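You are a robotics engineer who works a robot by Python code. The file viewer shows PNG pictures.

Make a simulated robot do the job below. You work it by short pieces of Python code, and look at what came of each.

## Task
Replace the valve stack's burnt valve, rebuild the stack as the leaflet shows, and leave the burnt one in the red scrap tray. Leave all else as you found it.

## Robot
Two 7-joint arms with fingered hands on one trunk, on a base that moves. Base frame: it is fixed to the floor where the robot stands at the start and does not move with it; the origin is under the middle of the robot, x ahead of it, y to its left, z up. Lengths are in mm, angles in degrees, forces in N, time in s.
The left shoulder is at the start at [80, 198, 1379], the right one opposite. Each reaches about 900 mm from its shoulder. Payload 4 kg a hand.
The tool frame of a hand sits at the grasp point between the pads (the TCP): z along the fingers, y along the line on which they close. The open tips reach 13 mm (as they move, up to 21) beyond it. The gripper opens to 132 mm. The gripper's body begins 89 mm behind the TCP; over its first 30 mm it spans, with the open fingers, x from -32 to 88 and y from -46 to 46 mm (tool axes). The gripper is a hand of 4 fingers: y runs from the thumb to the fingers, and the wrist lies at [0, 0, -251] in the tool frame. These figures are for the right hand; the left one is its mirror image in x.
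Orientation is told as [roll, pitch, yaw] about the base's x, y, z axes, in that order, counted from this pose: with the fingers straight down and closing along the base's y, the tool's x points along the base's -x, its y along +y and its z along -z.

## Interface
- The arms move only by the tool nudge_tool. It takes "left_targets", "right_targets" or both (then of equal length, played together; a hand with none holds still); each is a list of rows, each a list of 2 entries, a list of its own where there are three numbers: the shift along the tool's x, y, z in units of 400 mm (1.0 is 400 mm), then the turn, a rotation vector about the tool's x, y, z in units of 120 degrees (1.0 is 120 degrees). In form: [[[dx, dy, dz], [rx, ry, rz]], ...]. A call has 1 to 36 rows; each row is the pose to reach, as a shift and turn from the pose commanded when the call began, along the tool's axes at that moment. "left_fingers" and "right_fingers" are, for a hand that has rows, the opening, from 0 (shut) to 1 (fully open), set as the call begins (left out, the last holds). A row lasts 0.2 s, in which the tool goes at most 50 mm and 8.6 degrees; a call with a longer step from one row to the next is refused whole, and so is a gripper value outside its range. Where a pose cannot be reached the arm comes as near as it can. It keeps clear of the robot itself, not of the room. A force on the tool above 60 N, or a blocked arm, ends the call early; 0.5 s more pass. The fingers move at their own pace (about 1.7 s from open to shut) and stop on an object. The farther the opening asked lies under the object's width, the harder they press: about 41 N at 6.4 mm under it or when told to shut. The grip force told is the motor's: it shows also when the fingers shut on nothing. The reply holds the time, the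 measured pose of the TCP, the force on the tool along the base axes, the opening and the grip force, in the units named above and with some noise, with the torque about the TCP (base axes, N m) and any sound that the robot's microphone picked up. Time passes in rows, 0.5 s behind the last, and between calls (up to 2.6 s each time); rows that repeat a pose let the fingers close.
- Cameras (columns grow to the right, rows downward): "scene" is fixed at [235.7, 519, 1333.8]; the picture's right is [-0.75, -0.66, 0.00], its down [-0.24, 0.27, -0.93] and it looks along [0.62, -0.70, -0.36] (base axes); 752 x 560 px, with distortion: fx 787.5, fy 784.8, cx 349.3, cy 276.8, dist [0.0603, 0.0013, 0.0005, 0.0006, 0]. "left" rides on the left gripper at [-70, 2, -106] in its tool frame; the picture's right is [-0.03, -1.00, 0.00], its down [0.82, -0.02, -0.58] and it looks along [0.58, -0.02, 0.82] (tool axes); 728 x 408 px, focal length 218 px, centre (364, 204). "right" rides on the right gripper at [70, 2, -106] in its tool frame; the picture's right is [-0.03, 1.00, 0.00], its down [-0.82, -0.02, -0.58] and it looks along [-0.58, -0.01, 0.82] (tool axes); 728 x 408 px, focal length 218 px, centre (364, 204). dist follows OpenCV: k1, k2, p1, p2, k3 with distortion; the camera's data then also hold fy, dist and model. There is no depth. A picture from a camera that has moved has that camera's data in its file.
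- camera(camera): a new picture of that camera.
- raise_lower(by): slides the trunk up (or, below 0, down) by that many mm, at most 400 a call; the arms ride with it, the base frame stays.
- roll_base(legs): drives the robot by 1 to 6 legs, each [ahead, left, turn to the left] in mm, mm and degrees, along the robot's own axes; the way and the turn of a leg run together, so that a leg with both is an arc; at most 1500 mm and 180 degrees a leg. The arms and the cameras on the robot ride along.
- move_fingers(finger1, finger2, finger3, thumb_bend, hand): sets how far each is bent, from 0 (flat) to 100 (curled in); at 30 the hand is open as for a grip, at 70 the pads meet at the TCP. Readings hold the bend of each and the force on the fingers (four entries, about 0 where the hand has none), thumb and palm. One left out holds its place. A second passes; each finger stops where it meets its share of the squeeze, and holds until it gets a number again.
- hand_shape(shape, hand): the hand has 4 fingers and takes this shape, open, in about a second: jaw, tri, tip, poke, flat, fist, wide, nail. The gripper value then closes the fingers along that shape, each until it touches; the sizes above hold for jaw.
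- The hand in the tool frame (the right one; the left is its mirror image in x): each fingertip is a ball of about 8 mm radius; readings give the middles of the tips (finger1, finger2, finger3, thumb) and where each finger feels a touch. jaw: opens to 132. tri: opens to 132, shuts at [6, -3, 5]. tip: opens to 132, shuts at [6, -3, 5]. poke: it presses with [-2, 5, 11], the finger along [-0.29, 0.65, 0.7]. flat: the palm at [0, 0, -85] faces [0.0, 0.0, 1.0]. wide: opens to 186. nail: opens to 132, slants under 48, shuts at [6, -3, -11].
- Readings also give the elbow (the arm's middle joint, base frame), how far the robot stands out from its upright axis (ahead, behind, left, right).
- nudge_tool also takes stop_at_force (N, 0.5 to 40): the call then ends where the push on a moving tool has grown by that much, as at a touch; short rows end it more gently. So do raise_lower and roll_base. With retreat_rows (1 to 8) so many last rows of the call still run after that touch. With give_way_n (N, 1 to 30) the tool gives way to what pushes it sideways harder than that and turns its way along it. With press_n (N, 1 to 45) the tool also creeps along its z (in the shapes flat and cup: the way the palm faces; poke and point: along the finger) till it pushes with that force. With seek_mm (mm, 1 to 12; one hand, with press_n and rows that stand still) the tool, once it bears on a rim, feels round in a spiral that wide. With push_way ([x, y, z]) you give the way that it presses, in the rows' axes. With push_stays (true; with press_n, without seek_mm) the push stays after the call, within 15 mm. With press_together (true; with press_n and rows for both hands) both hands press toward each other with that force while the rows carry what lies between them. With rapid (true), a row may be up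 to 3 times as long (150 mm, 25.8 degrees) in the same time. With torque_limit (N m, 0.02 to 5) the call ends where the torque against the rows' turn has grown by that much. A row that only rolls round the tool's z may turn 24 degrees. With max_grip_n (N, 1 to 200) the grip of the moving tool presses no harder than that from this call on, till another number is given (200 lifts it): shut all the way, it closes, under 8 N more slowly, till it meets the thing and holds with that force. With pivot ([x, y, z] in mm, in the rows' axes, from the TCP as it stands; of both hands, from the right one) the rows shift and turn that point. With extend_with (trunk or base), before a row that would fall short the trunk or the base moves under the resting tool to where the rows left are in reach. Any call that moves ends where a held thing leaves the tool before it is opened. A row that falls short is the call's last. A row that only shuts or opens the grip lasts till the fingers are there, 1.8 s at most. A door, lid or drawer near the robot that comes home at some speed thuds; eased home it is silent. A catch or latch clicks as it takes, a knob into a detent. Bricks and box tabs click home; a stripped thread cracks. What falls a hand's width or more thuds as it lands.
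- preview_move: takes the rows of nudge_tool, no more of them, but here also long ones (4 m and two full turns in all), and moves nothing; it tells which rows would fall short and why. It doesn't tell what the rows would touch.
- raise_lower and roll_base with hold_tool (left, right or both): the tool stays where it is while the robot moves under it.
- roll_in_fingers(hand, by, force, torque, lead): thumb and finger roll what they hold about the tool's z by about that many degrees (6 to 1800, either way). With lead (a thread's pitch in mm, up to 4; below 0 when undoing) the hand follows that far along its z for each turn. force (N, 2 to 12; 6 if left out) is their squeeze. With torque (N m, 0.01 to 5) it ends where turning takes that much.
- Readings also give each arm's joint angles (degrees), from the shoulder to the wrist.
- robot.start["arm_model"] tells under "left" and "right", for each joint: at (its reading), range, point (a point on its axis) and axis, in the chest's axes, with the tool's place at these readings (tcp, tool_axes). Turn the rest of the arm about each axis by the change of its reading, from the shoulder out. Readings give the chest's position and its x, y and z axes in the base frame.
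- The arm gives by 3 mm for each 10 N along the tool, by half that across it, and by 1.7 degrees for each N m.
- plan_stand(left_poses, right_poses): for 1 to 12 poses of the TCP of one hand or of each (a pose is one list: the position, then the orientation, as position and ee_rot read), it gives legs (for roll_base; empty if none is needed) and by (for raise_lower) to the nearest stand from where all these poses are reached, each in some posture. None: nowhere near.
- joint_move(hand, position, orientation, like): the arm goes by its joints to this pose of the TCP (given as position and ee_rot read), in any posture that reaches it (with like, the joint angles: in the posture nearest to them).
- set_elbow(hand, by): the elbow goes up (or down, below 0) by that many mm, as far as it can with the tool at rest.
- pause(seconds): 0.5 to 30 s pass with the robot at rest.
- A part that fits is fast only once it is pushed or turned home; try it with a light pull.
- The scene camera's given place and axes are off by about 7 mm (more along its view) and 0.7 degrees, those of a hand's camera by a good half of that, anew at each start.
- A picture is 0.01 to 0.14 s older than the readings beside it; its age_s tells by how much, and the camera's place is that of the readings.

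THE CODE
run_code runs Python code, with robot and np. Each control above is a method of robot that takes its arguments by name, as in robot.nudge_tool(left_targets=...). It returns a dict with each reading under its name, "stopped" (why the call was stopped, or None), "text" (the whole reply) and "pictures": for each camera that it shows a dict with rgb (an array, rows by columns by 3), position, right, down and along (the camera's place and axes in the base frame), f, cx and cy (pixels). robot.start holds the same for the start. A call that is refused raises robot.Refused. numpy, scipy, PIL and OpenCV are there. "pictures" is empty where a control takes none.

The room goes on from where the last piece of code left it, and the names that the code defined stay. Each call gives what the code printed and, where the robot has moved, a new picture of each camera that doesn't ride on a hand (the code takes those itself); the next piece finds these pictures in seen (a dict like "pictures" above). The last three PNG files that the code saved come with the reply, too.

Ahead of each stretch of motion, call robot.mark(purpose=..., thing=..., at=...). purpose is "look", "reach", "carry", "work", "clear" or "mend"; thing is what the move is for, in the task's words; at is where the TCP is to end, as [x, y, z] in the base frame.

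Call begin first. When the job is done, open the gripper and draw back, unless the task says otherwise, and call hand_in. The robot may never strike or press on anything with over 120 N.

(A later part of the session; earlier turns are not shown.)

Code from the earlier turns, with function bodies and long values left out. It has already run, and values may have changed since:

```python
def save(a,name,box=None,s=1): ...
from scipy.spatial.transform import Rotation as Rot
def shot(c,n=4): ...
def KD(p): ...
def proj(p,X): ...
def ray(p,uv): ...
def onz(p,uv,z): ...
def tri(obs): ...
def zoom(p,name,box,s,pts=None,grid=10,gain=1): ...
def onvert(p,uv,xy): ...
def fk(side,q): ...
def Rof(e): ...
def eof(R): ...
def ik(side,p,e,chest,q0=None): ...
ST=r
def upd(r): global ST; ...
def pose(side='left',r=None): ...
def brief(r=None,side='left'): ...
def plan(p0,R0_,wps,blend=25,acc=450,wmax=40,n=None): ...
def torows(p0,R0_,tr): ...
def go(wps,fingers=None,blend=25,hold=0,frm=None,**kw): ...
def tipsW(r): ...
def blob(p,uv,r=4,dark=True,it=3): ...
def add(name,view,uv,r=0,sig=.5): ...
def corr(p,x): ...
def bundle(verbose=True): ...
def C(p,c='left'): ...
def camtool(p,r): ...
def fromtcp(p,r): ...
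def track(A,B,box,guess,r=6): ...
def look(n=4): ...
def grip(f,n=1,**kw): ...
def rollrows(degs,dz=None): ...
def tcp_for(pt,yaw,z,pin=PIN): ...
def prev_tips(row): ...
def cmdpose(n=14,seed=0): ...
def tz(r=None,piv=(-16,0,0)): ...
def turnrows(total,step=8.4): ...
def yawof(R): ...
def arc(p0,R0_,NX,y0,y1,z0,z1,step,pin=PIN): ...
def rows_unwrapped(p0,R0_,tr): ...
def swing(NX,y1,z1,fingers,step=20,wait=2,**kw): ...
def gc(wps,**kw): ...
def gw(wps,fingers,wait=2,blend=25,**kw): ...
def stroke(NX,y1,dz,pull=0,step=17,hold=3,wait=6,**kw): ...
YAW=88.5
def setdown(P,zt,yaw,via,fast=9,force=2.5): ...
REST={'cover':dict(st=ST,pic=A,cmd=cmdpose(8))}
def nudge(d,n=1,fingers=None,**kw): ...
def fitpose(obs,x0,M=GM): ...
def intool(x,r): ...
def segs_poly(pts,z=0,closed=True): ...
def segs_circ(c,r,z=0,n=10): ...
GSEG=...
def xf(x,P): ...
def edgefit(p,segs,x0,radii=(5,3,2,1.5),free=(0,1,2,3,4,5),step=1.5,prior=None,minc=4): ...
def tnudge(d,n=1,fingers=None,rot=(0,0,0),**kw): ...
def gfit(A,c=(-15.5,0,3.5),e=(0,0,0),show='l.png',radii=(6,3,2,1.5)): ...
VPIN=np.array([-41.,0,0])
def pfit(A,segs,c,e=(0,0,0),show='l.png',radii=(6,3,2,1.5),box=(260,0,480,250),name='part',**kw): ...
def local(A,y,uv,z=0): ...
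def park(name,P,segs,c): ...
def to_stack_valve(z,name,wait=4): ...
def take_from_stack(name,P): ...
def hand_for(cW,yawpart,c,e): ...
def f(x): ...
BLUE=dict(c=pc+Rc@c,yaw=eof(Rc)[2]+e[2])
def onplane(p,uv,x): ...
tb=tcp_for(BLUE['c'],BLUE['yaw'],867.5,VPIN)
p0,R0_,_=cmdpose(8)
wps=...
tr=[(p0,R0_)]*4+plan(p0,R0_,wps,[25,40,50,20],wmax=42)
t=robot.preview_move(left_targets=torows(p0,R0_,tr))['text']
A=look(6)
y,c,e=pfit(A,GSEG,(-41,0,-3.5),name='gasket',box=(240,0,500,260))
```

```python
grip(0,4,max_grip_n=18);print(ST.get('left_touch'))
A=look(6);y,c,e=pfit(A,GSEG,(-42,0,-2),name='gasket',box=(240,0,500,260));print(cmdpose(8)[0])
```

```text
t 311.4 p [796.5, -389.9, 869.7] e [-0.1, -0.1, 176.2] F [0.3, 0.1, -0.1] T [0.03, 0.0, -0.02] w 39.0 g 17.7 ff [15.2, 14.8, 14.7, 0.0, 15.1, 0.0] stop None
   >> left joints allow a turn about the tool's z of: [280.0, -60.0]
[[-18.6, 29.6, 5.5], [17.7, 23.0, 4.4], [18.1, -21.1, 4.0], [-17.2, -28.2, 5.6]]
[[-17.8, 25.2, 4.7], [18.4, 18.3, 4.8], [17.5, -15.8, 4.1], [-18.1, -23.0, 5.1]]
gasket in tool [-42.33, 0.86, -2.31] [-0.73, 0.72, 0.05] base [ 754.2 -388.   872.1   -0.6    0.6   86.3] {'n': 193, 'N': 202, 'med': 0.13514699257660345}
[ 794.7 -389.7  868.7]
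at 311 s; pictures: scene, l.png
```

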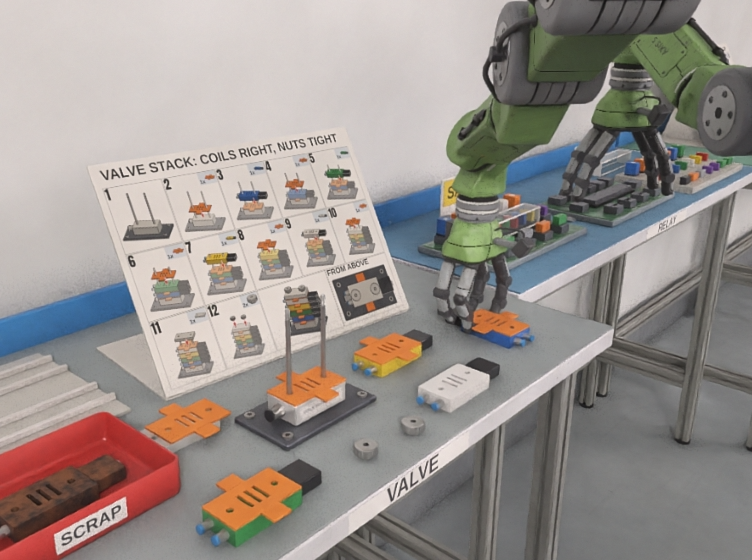

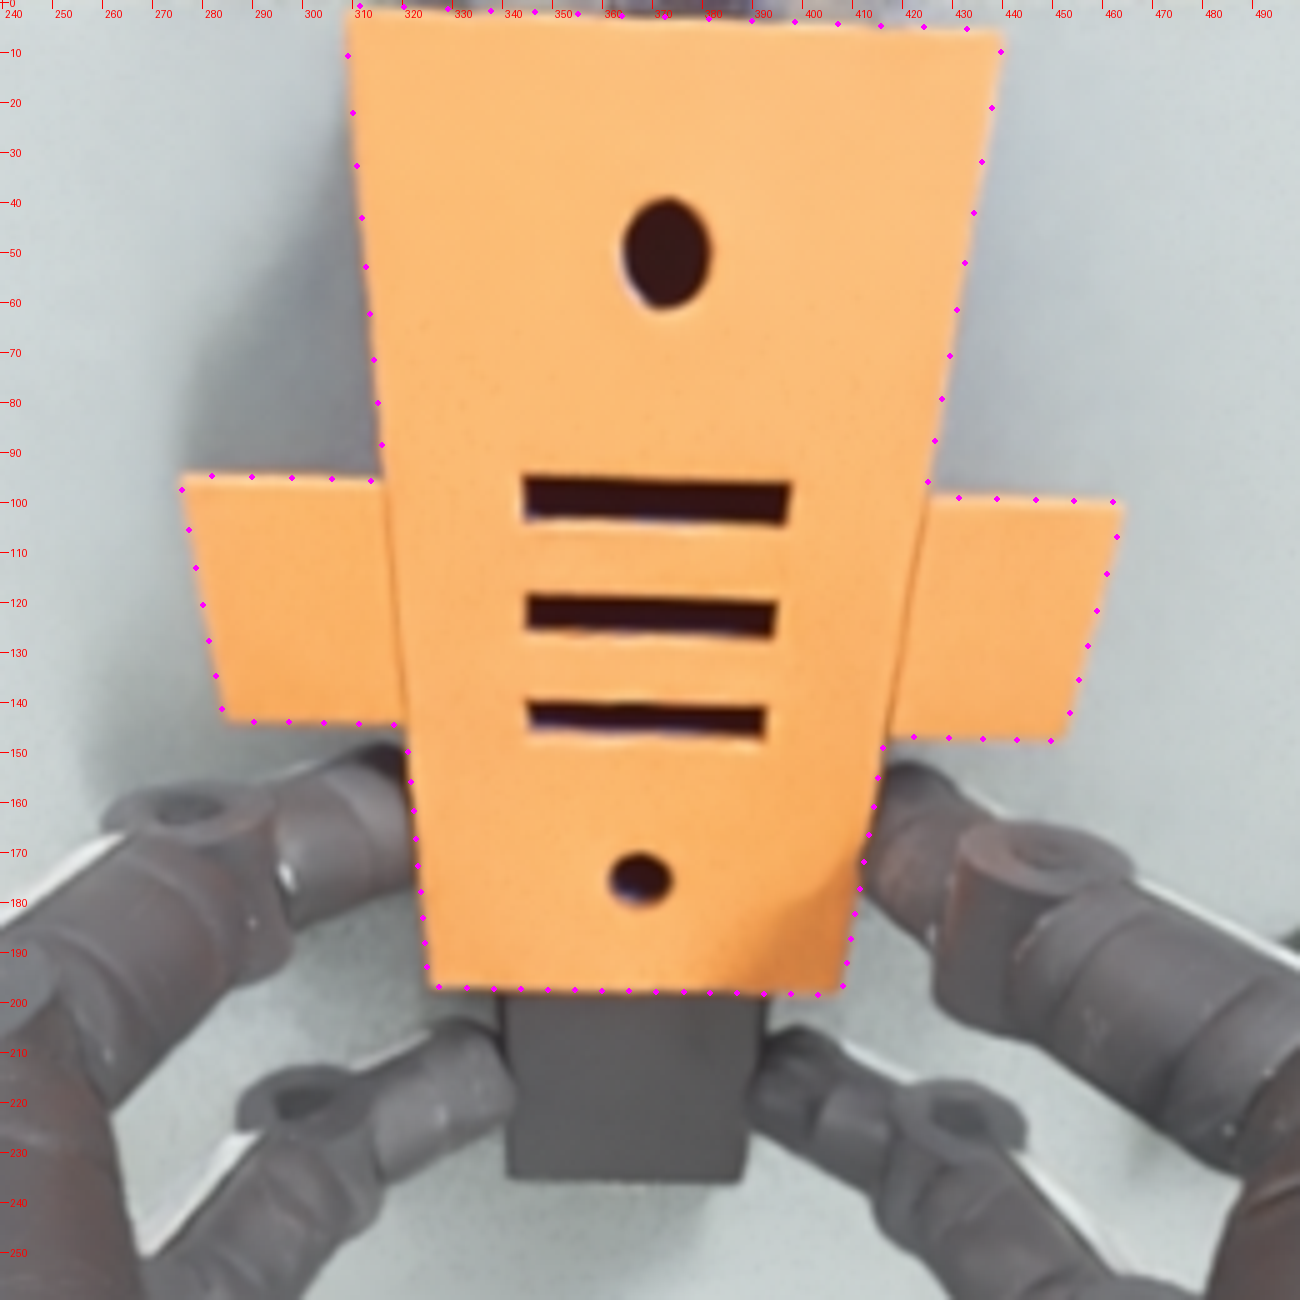

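```python
RC=np.array([805.6,-54.4]);ZTIP=993.5
def rod_in_tool(A,uv,ztool):
    t,R=pose('left',A['st']);o=R.T@(A['position']-t);d=R.T@ray(A,uv);return o+d*(ztool-o[2])/d[2]
def hover(c,e,thick,first,name,gap=4.5,droop=-1.0):
    pt,Rt=hand_for([*RC,ZTIP+gap+thick],YAW,c,[droop,0,e[2]])
    robot.mark(purpose='carry',thing=name,at=[pt[0],pt[1],pt[2]])
    p0,R0_,_=cmdpose(10)
    wps=first(p0,pt,Rt)+[(pt+[0,0,10],Rt,150),(pt,Rt,40)]
    tr=plan(p0,R0_,wps,[15]+[30]*(len(wps)-3)+[6],wmax=42);t=robot.preview_move(left_targets=torows(p0,R0_,tr))['text'];print(len(tr),t.split('\n')[0])
    assert 'fall short' not in t
    upd(robot.nudge_tool(left_targets=torows(p0,R0_,tr)));brief()
hover(c,e,21.1,lambda p0,pt,Rt:[(p0+[-3,3,40],None,120),([800,-250,1028],[0,0,115],200)],'new blue valve')
A=look(8);y,c,e=pfit(A,GSEG,c,(-1.5,0,0),name='gasket',box=(240,0,500,260),show='m.png')
zoom(A,'l.png',(350,28,398,76),20,grid=5)
S=C(shot('scene',8),'scene');zoom(S,'b.png',(240,250,380,350),8)
```

```text
17 every row is in reach
t 315.1 p [808.1, -96.2, 1015.9] e [0.0, -1.2, 88.7] F [-0.6, 0.0, -1.8] T [-0.06, 0.0, 0.02] w 39.0 g 18.1 ff [14.8, 15.1, 15.1, 0.1, 14.9, 0.1] stop None
   >> left joints allow a turn about the tool's z of: [140.0, -230.0]
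gasket in tool [-42.63, 0.72, -1.7] [-2.5, 0.44, -0.37] base [ 808.3  -53.6 1018.5   -1.3    0.4   -1.7] {'n': 192, 'N': 202, 'med': 0.13063769369432482}
at 315 s; pictures: scene, m.png, l.png, b.png
```

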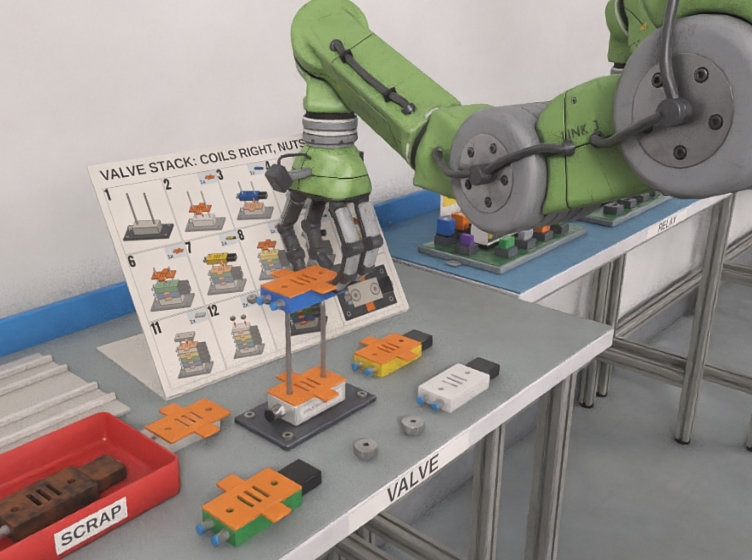

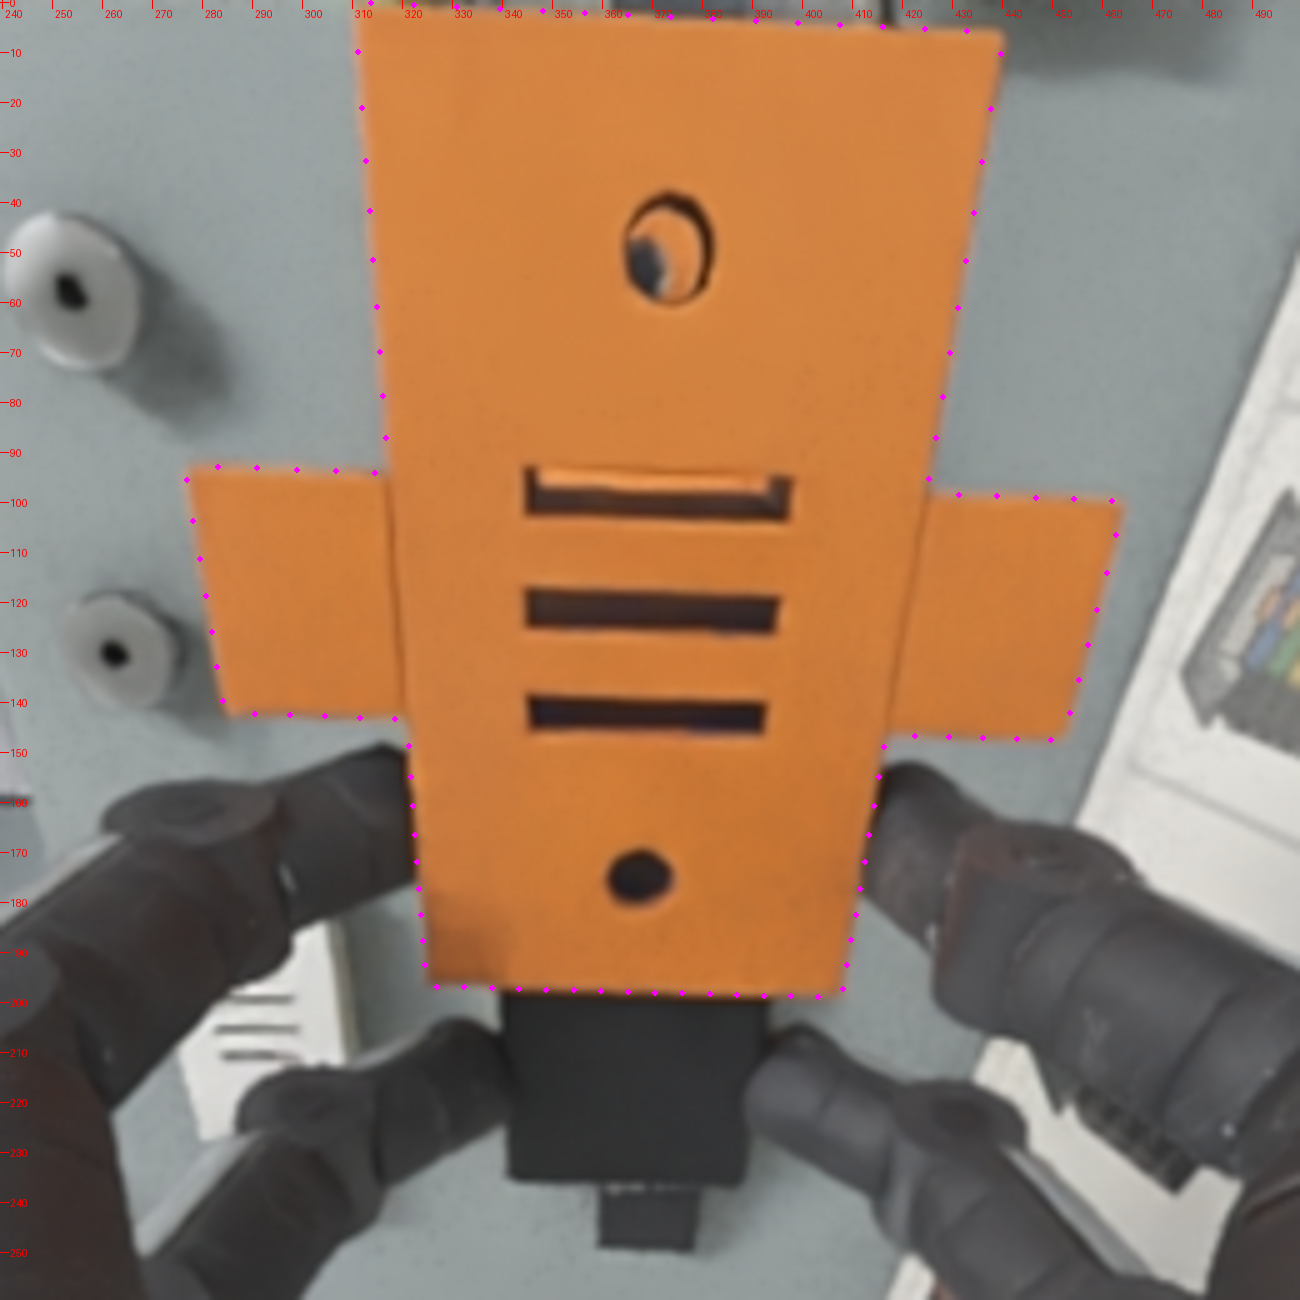

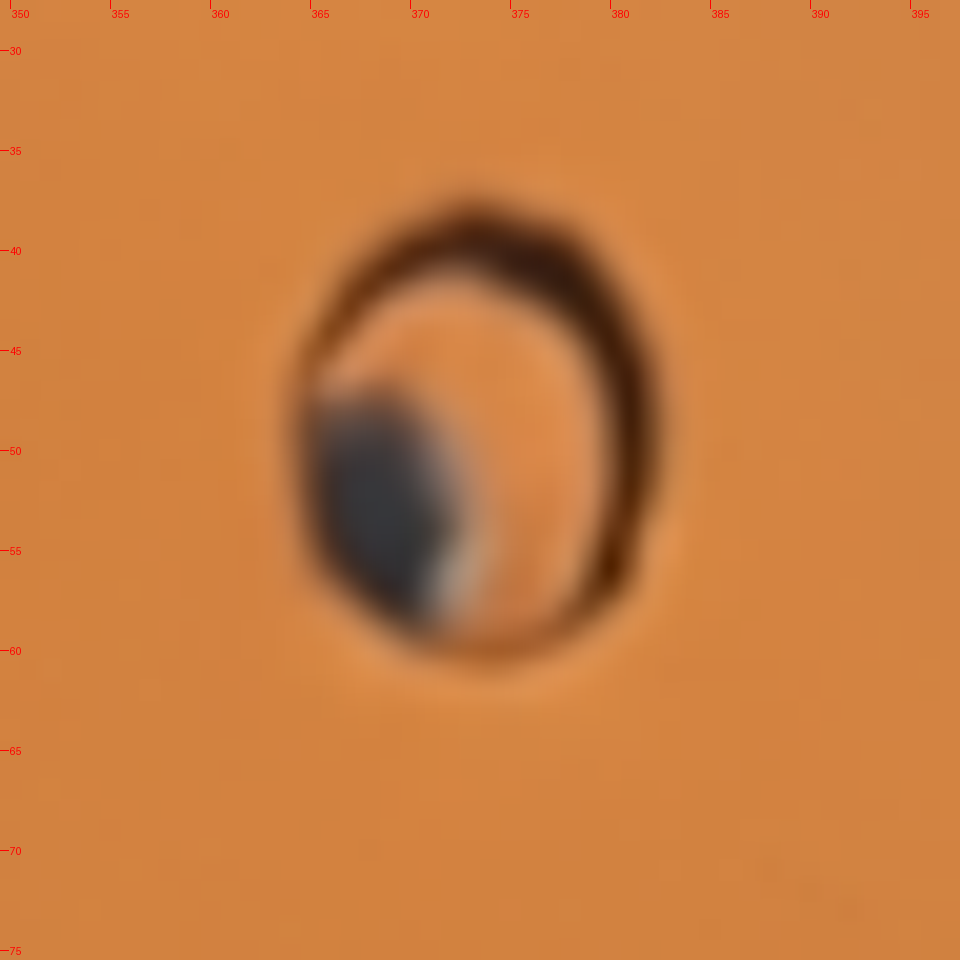

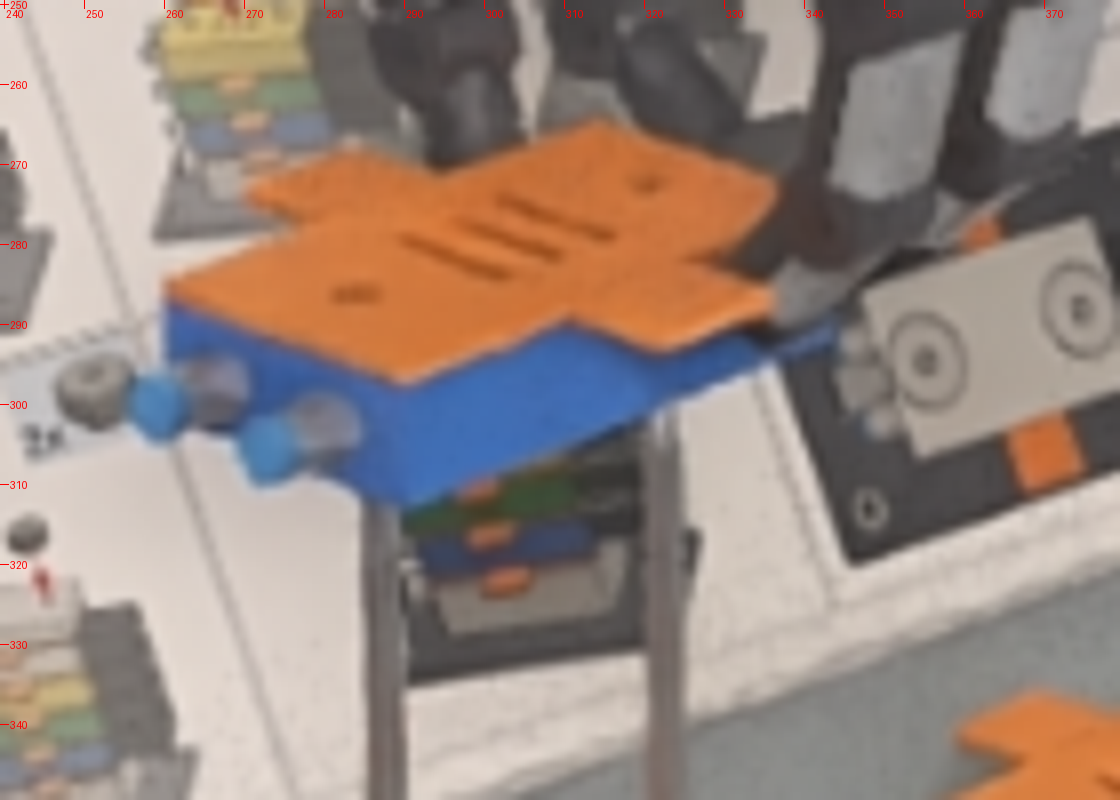

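```python
def align(A,y,rod_uv,hole_uv,thick,dz,roll_target=-0.3,yaw_target=YAW-90,rot=True,**kw):
    zb=y[2]-thick+28*np.sin(np.radians(y[3]+.3))
    h=onz(A,hole_uv,zb);rd=onz(A,rod_uv,ZTIP);d=rd-h;print('offset',d.round(2).tolist(),'hole',h)
    p0,R0_=pose('left',A['st'])
    dR=Rot.from_euler('xyz',[roll_target-y[3],0,yaw_target-y[5]] if rot else [0,0,0],degrees=True).as_matrix()
    R=dR@R0_;p=h+[d[0],d[1],0]+dR@(p0-h)
    tr=[(p,R),(p+[0,0,dz/2],R),(p+[0,0,dz],R)]
    upd(robot.nudge_tool(left_targets=torows(p0,R0_,tr),**kw));brief()
align(A,y,(368.6,52.5),(372.3,50.8),21.1,-1.5)
A=look(8);y,c,e=pfit(A,GSEG,c,e,name='gasket',show=None)
zoom(A,'l.png',(350,28,398,76),20,grid=5)
```

```text
offset [-1.73, -0.64, -3.41] hole [809.2 -25.7 996.9]
t 316.8 p [804.1, -98.1, 1012.3] e [0.0, -1.9, 88.7] F [-0.1, -0.1, -2.2] T [-0.04, -0.01, -0.03] w 39.6 g 18.0 ff [15.5, 15.5, 15.0, 0.1, 15.8, 0.0] stop None
   >> left joints allow a turn about the tool's z of: [140.0, -230.0]
gasket in tool [-42.61, 0.85, -1.93] [-2.32, 0.28, -0.33] base [ 804.2  -55.6 1015.6   -0.4    0.3   -1.6] {'n': 192, 'N': 202, 'med': 0.12929576828628958}
at 317 s; pictures: scene, l.png
```

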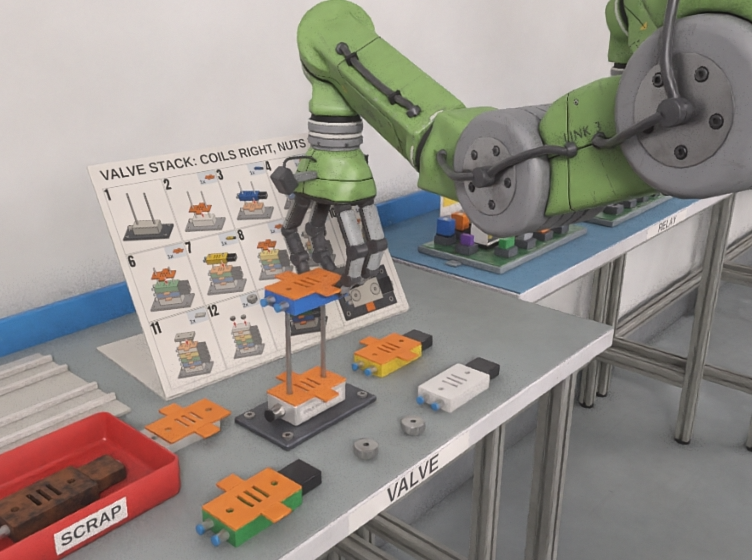

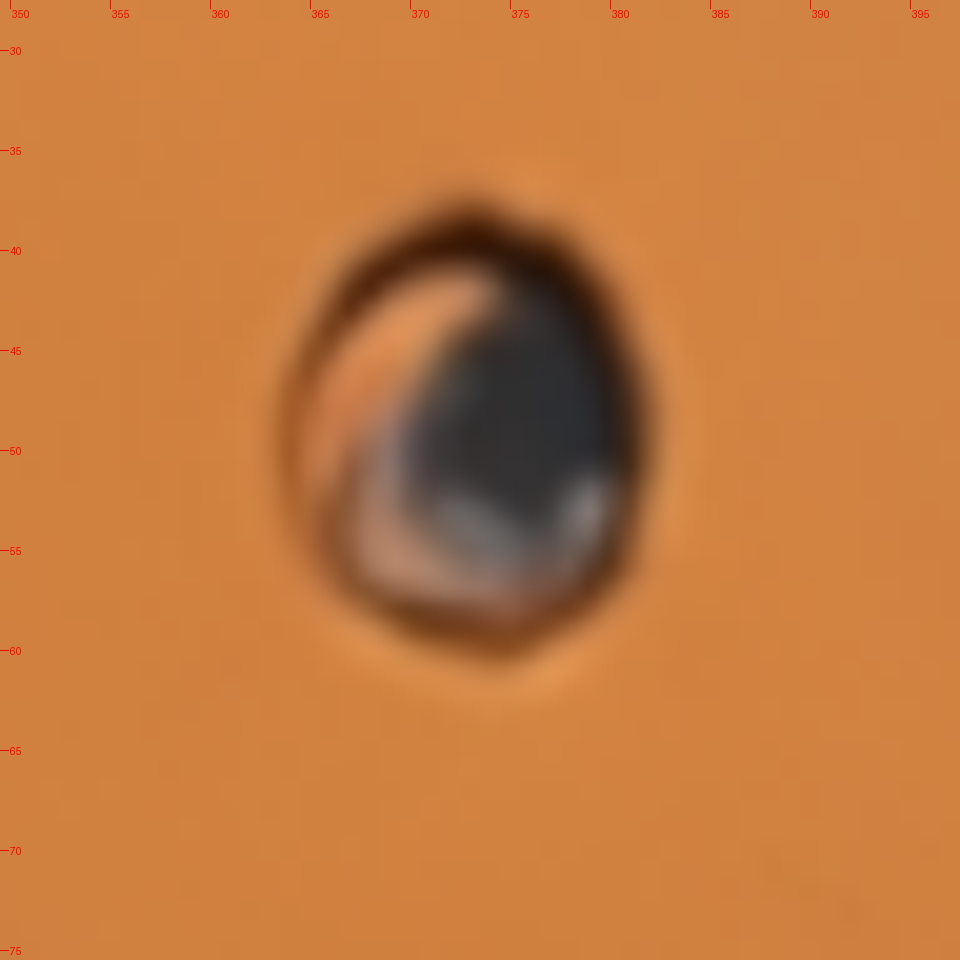

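```python
robot.mark(purpose='work',thing='new blue valve',at=[805.2,-96.8,906])
p0,R0_=pose();d=np.array([1.35,0.7,0])
tr=[(p0+d,R0_)]*2+[(p0+d+[0,0,-z],R0_) for z in (1.5,3,5,7,10,13,17,21,25,29)]
upd(robot.nudge_tool(left_targets=torows(p0,R0_,tr),stop_at_force=4));brief()
A=look(6);y,c,e=pfit(A,GSEG,c,e,name='gasket',box=(240,0,500,260))
S=C(shot('scene',6),'scene');zoom(S,'b.png',(240,250,380,350),8)
```

```text
t 319.4 p [804.2, -97.9, 997.4] e [0.0, -1.9, 88.7] F [1.0, 0.4, -1.1] T [-0.03, -0.01, -0.05] w 39.5 g 17.8 ff [15.3, 15.4, 15.6, 0.1, 16.2, 0.0] stop stopped in row 11 (left hand): the force on the tool changed by as much as was asked; the commanded pose now lies on the row's line, as far along as the tool got
   >> left joints allow a turn about the tool's z of: [150.0, -230.0]
   >> stopped in row 11 (left hand): the force on the tool changed by as much as was asked; the commanded pose now lies on the row's line, as far along as the tool got
gasket in tool [-42.56, 0.77, -1.94] [-2.24, 0.07, -0.4] base [ 804.4  -55.4 1000.7   -0.3    0.1   -1.7] {'n': 192, 'N': 202, 'med': 0.12202304367679458}
at 319 s; pictures: scene, l.png, b.png
```

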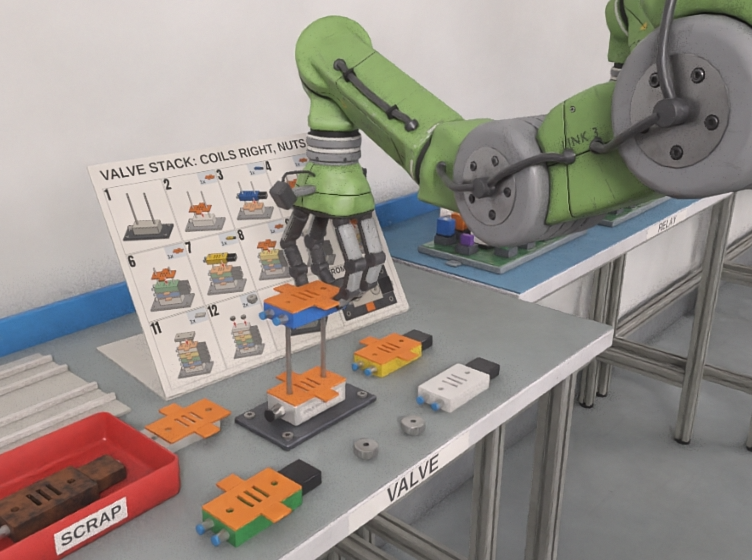

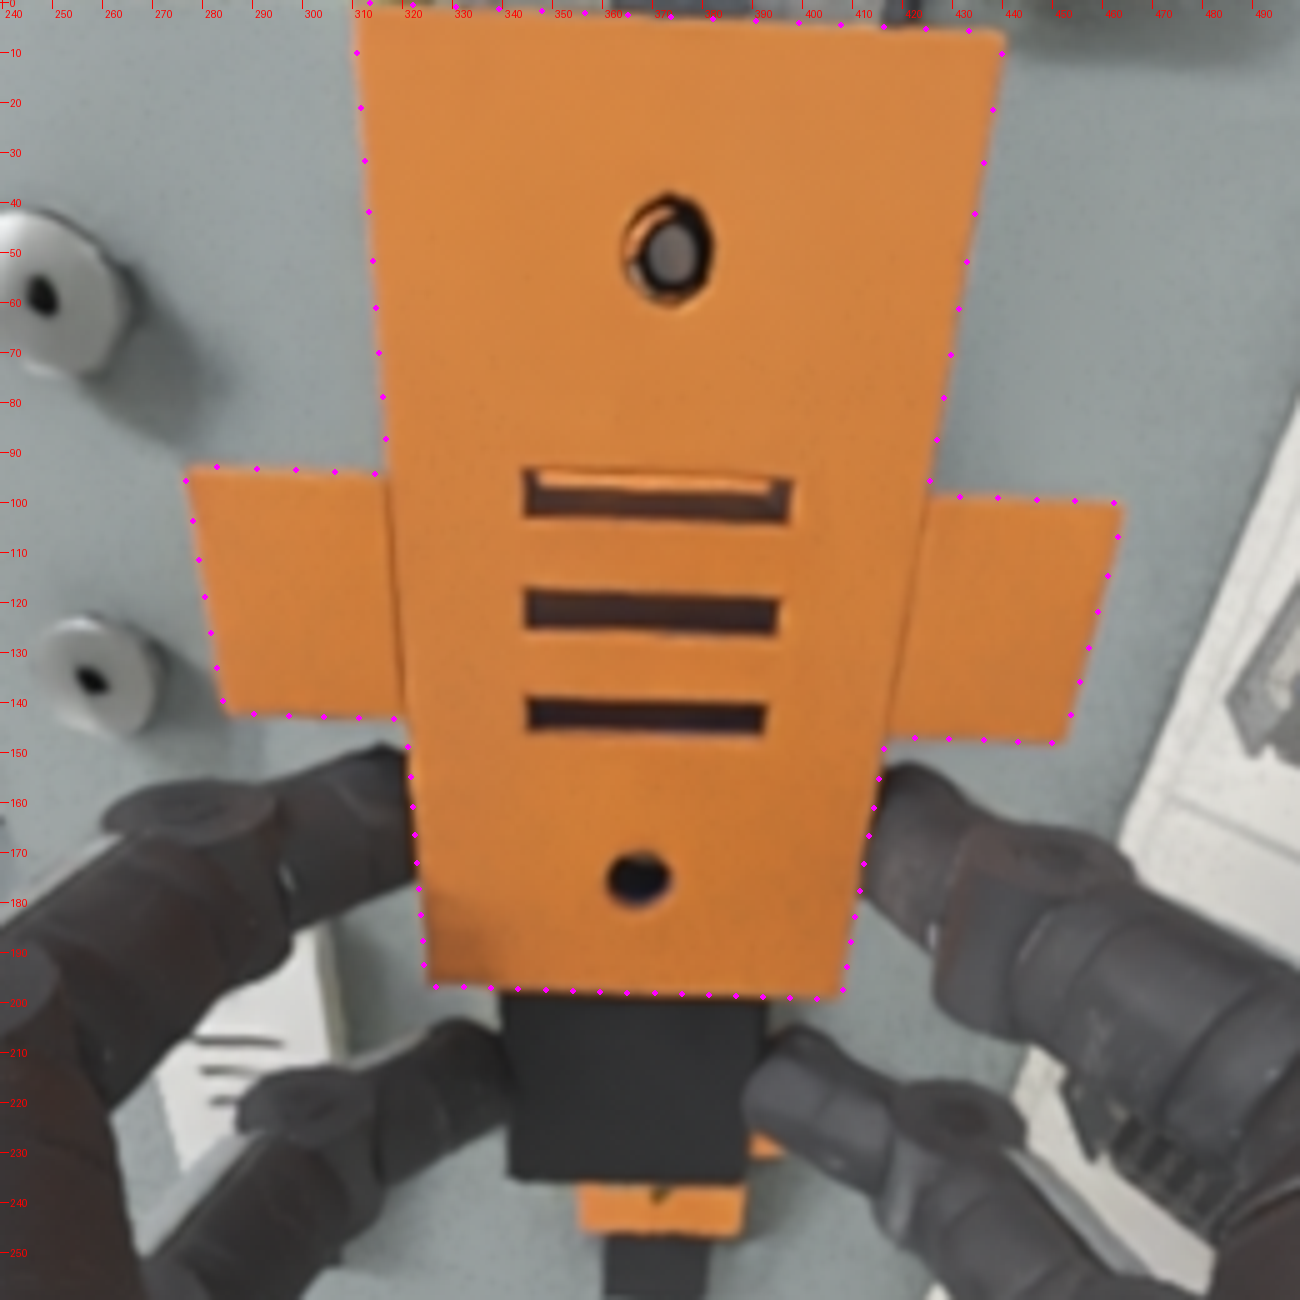

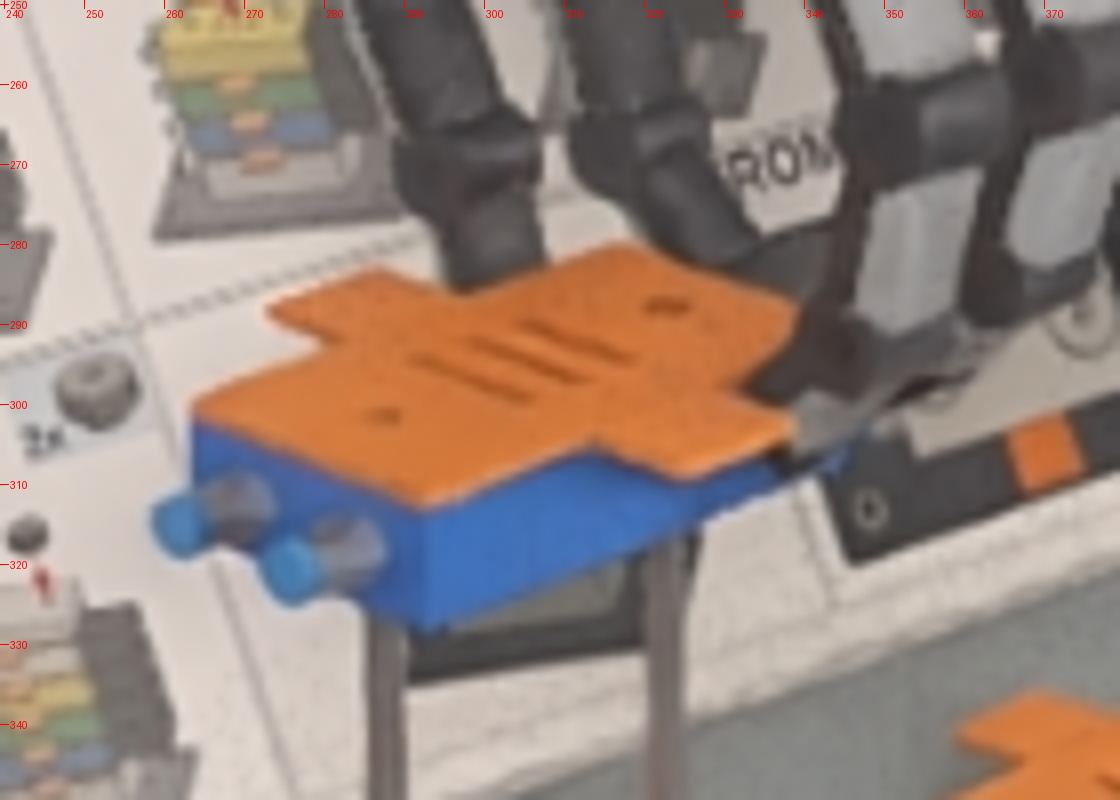

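```python
def slide_down(dxy,ztop_now,ztop_seat,force=8,over=3):
    p0,R0_=pose();d=np.array([dxy[0],dxy[1],0]);D=ztop_now-ztop_seat
    wps=[(p0+d+[0,0,-1],None,8),(p0+d+[0,0,-10],None,15),(p0+d+[0,0,-(D-6)],None,25),(p0+d+[0,0,-(D+over)],None,9)] if D>18 else [(p0+d+[0,0,-1],None,8),(p0+d+[0,0,-(D+over)],None,10)]
    return go(wps,blend=0.4,stop_at_force=force)
slide_down((0.6,0.1),y[2],908.2)
A=look(6);y,c,e=pfit(A,GSEG,c,e,name='gasket',box=(240,0,500,260))
S=C(shot('scene',6),'scene');zoom(S,'b.png',(240,300,400,440),7)
```

```text
t 324.8 p [805.6, -96.5, 905.2] e [-0.1, -1.9, 88.7] F [0.0, 0.0, 6.1] T [-0.07, 0.02, -0.01] w 39.5 g 18.3 ff [16.9, 15.4, 15.1, 0.1, 16.3, 0.0] stop None
   >> left joints allow a turn about the tool's z of: [150.0, -200.0]
gasket in tool [-42.53, 0.79, -2.35] [-1.22, -0.12, -0.46] base [805.8 -54.1 909.    0.7  -0.2  -1.8] {'n': 168, 'N': 202, 'med': 0.13957166626182804}
at 325 s; pictures: scene, l.png, b.png
```

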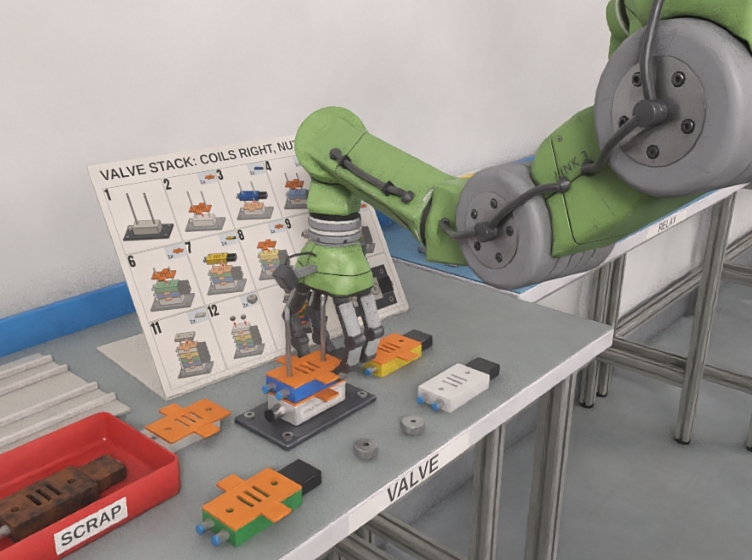

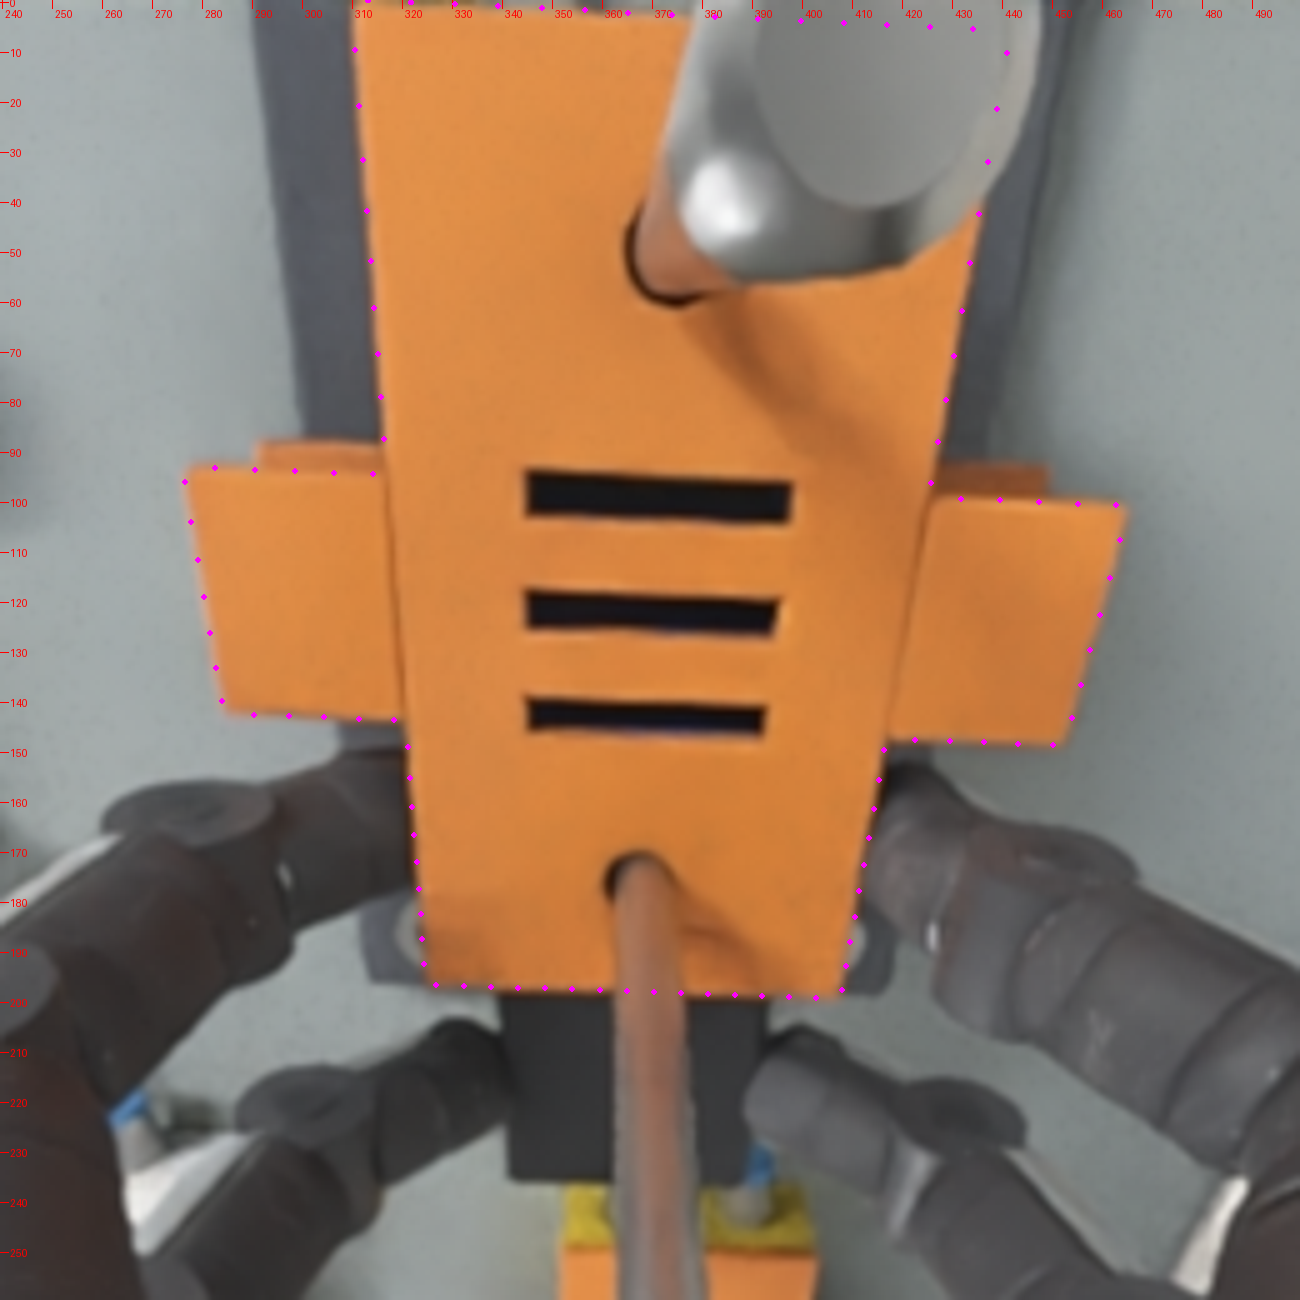

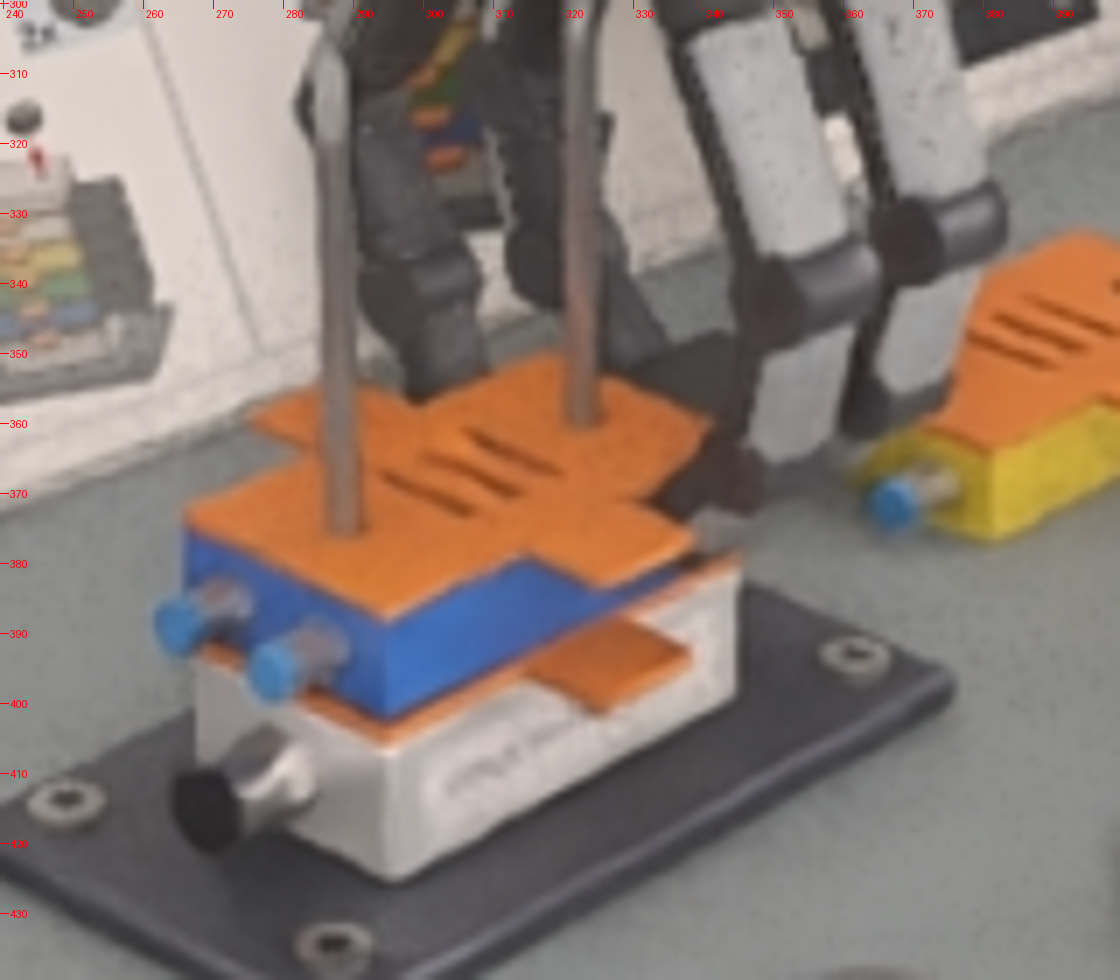

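```python
import inspect
brief()
print(cmdpose(10))
S=C(shot('scene',4),'scene');save(S,'s.png') if False else None
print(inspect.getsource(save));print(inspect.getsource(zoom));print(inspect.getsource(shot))
from PIL import Image
Image.fromarray(np.clip(S['rgb'],0,255).astype(np.uint8)).resize((1504,1120),Image.LANCZOS).save('s.png')
A=look(4)
Image.fromarray(np.clip(A['rgb'],0,255).astype(np.uint8)).resize((1456,816),Image.LANCZOS).save('l.png')
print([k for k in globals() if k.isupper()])
for k,v in REST.items(): print(k,v['cmd'][0],eof(v['cmd'][1]),v.get('c'),v.get('e'))
```

```text
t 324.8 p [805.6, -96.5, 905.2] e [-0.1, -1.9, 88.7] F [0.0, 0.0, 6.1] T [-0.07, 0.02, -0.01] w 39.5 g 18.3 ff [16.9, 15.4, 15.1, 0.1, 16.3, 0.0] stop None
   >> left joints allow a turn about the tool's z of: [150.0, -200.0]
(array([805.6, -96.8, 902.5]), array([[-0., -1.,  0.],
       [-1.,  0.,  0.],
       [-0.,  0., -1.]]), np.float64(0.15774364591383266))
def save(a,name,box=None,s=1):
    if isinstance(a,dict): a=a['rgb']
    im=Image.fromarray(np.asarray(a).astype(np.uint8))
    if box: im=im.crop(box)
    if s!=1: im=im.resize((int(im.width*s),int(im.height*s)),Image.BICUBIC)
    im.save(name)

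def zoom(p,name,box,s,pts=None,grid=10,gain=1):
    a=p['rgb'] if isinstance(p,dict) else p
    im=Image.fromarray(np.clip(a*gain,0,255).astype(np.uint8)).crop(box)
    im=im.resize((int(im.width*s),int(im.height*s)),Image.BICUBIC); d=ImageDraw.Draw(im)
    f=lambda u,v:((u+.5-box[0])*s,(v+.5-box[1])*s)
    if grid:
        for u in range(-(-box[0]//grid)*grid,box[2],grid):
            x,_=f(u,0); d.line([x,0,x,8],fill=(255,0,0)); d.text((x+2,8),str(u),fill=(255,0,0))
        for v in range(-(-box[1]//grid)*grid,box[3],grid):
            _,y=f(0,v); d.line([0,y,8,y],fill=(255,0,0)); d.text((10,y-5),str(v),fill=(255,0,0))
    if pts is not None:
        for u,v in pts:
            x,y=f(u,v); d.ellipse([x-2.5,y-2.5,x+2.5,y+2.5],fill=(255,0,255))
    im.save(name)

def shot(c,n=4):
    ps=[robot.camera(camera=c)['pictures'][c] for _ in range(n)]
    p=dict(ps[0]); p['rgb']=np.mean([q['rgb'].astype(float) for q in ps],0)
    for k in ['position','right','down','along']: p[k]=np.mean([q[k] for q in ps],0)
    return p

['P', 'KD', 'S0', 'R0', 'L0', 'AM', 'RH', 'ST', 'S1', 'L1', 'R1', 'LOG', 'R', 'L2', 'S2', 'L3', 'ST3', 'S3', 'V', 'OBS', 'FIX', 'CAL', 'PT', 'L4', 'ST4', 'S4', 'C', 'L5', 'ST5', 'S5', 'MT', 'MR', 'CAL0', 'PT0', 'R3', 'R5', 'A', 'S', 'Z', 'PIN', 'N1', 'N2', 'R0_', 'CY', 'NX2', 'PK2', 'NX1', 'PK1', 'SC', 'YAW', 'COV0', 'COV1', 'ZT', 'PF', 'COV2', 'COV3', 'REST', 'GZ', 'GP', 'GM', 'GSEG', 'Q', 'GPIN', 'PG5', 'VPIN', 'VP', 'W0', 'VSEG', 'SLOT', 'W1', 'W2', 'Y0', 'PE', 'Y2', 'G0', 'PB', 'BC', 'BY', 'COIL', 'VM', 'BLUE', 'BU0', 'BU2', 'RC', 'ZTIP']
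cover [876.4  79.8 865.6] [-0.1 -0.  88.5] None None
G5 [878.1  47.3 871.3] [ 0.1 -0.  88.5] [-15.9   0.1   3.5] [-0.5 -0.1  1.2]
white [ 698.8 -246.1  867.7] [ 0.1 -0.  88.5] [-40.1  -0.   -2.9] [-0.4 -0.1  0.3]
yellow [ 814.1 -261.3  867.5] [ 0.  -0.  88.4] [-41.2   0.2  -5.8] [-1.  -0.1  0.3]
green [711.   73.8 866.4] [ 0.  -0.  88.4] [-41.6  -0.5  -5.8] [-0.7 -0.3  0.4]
at 325 s; pictures: scene, s.png, l.png
```

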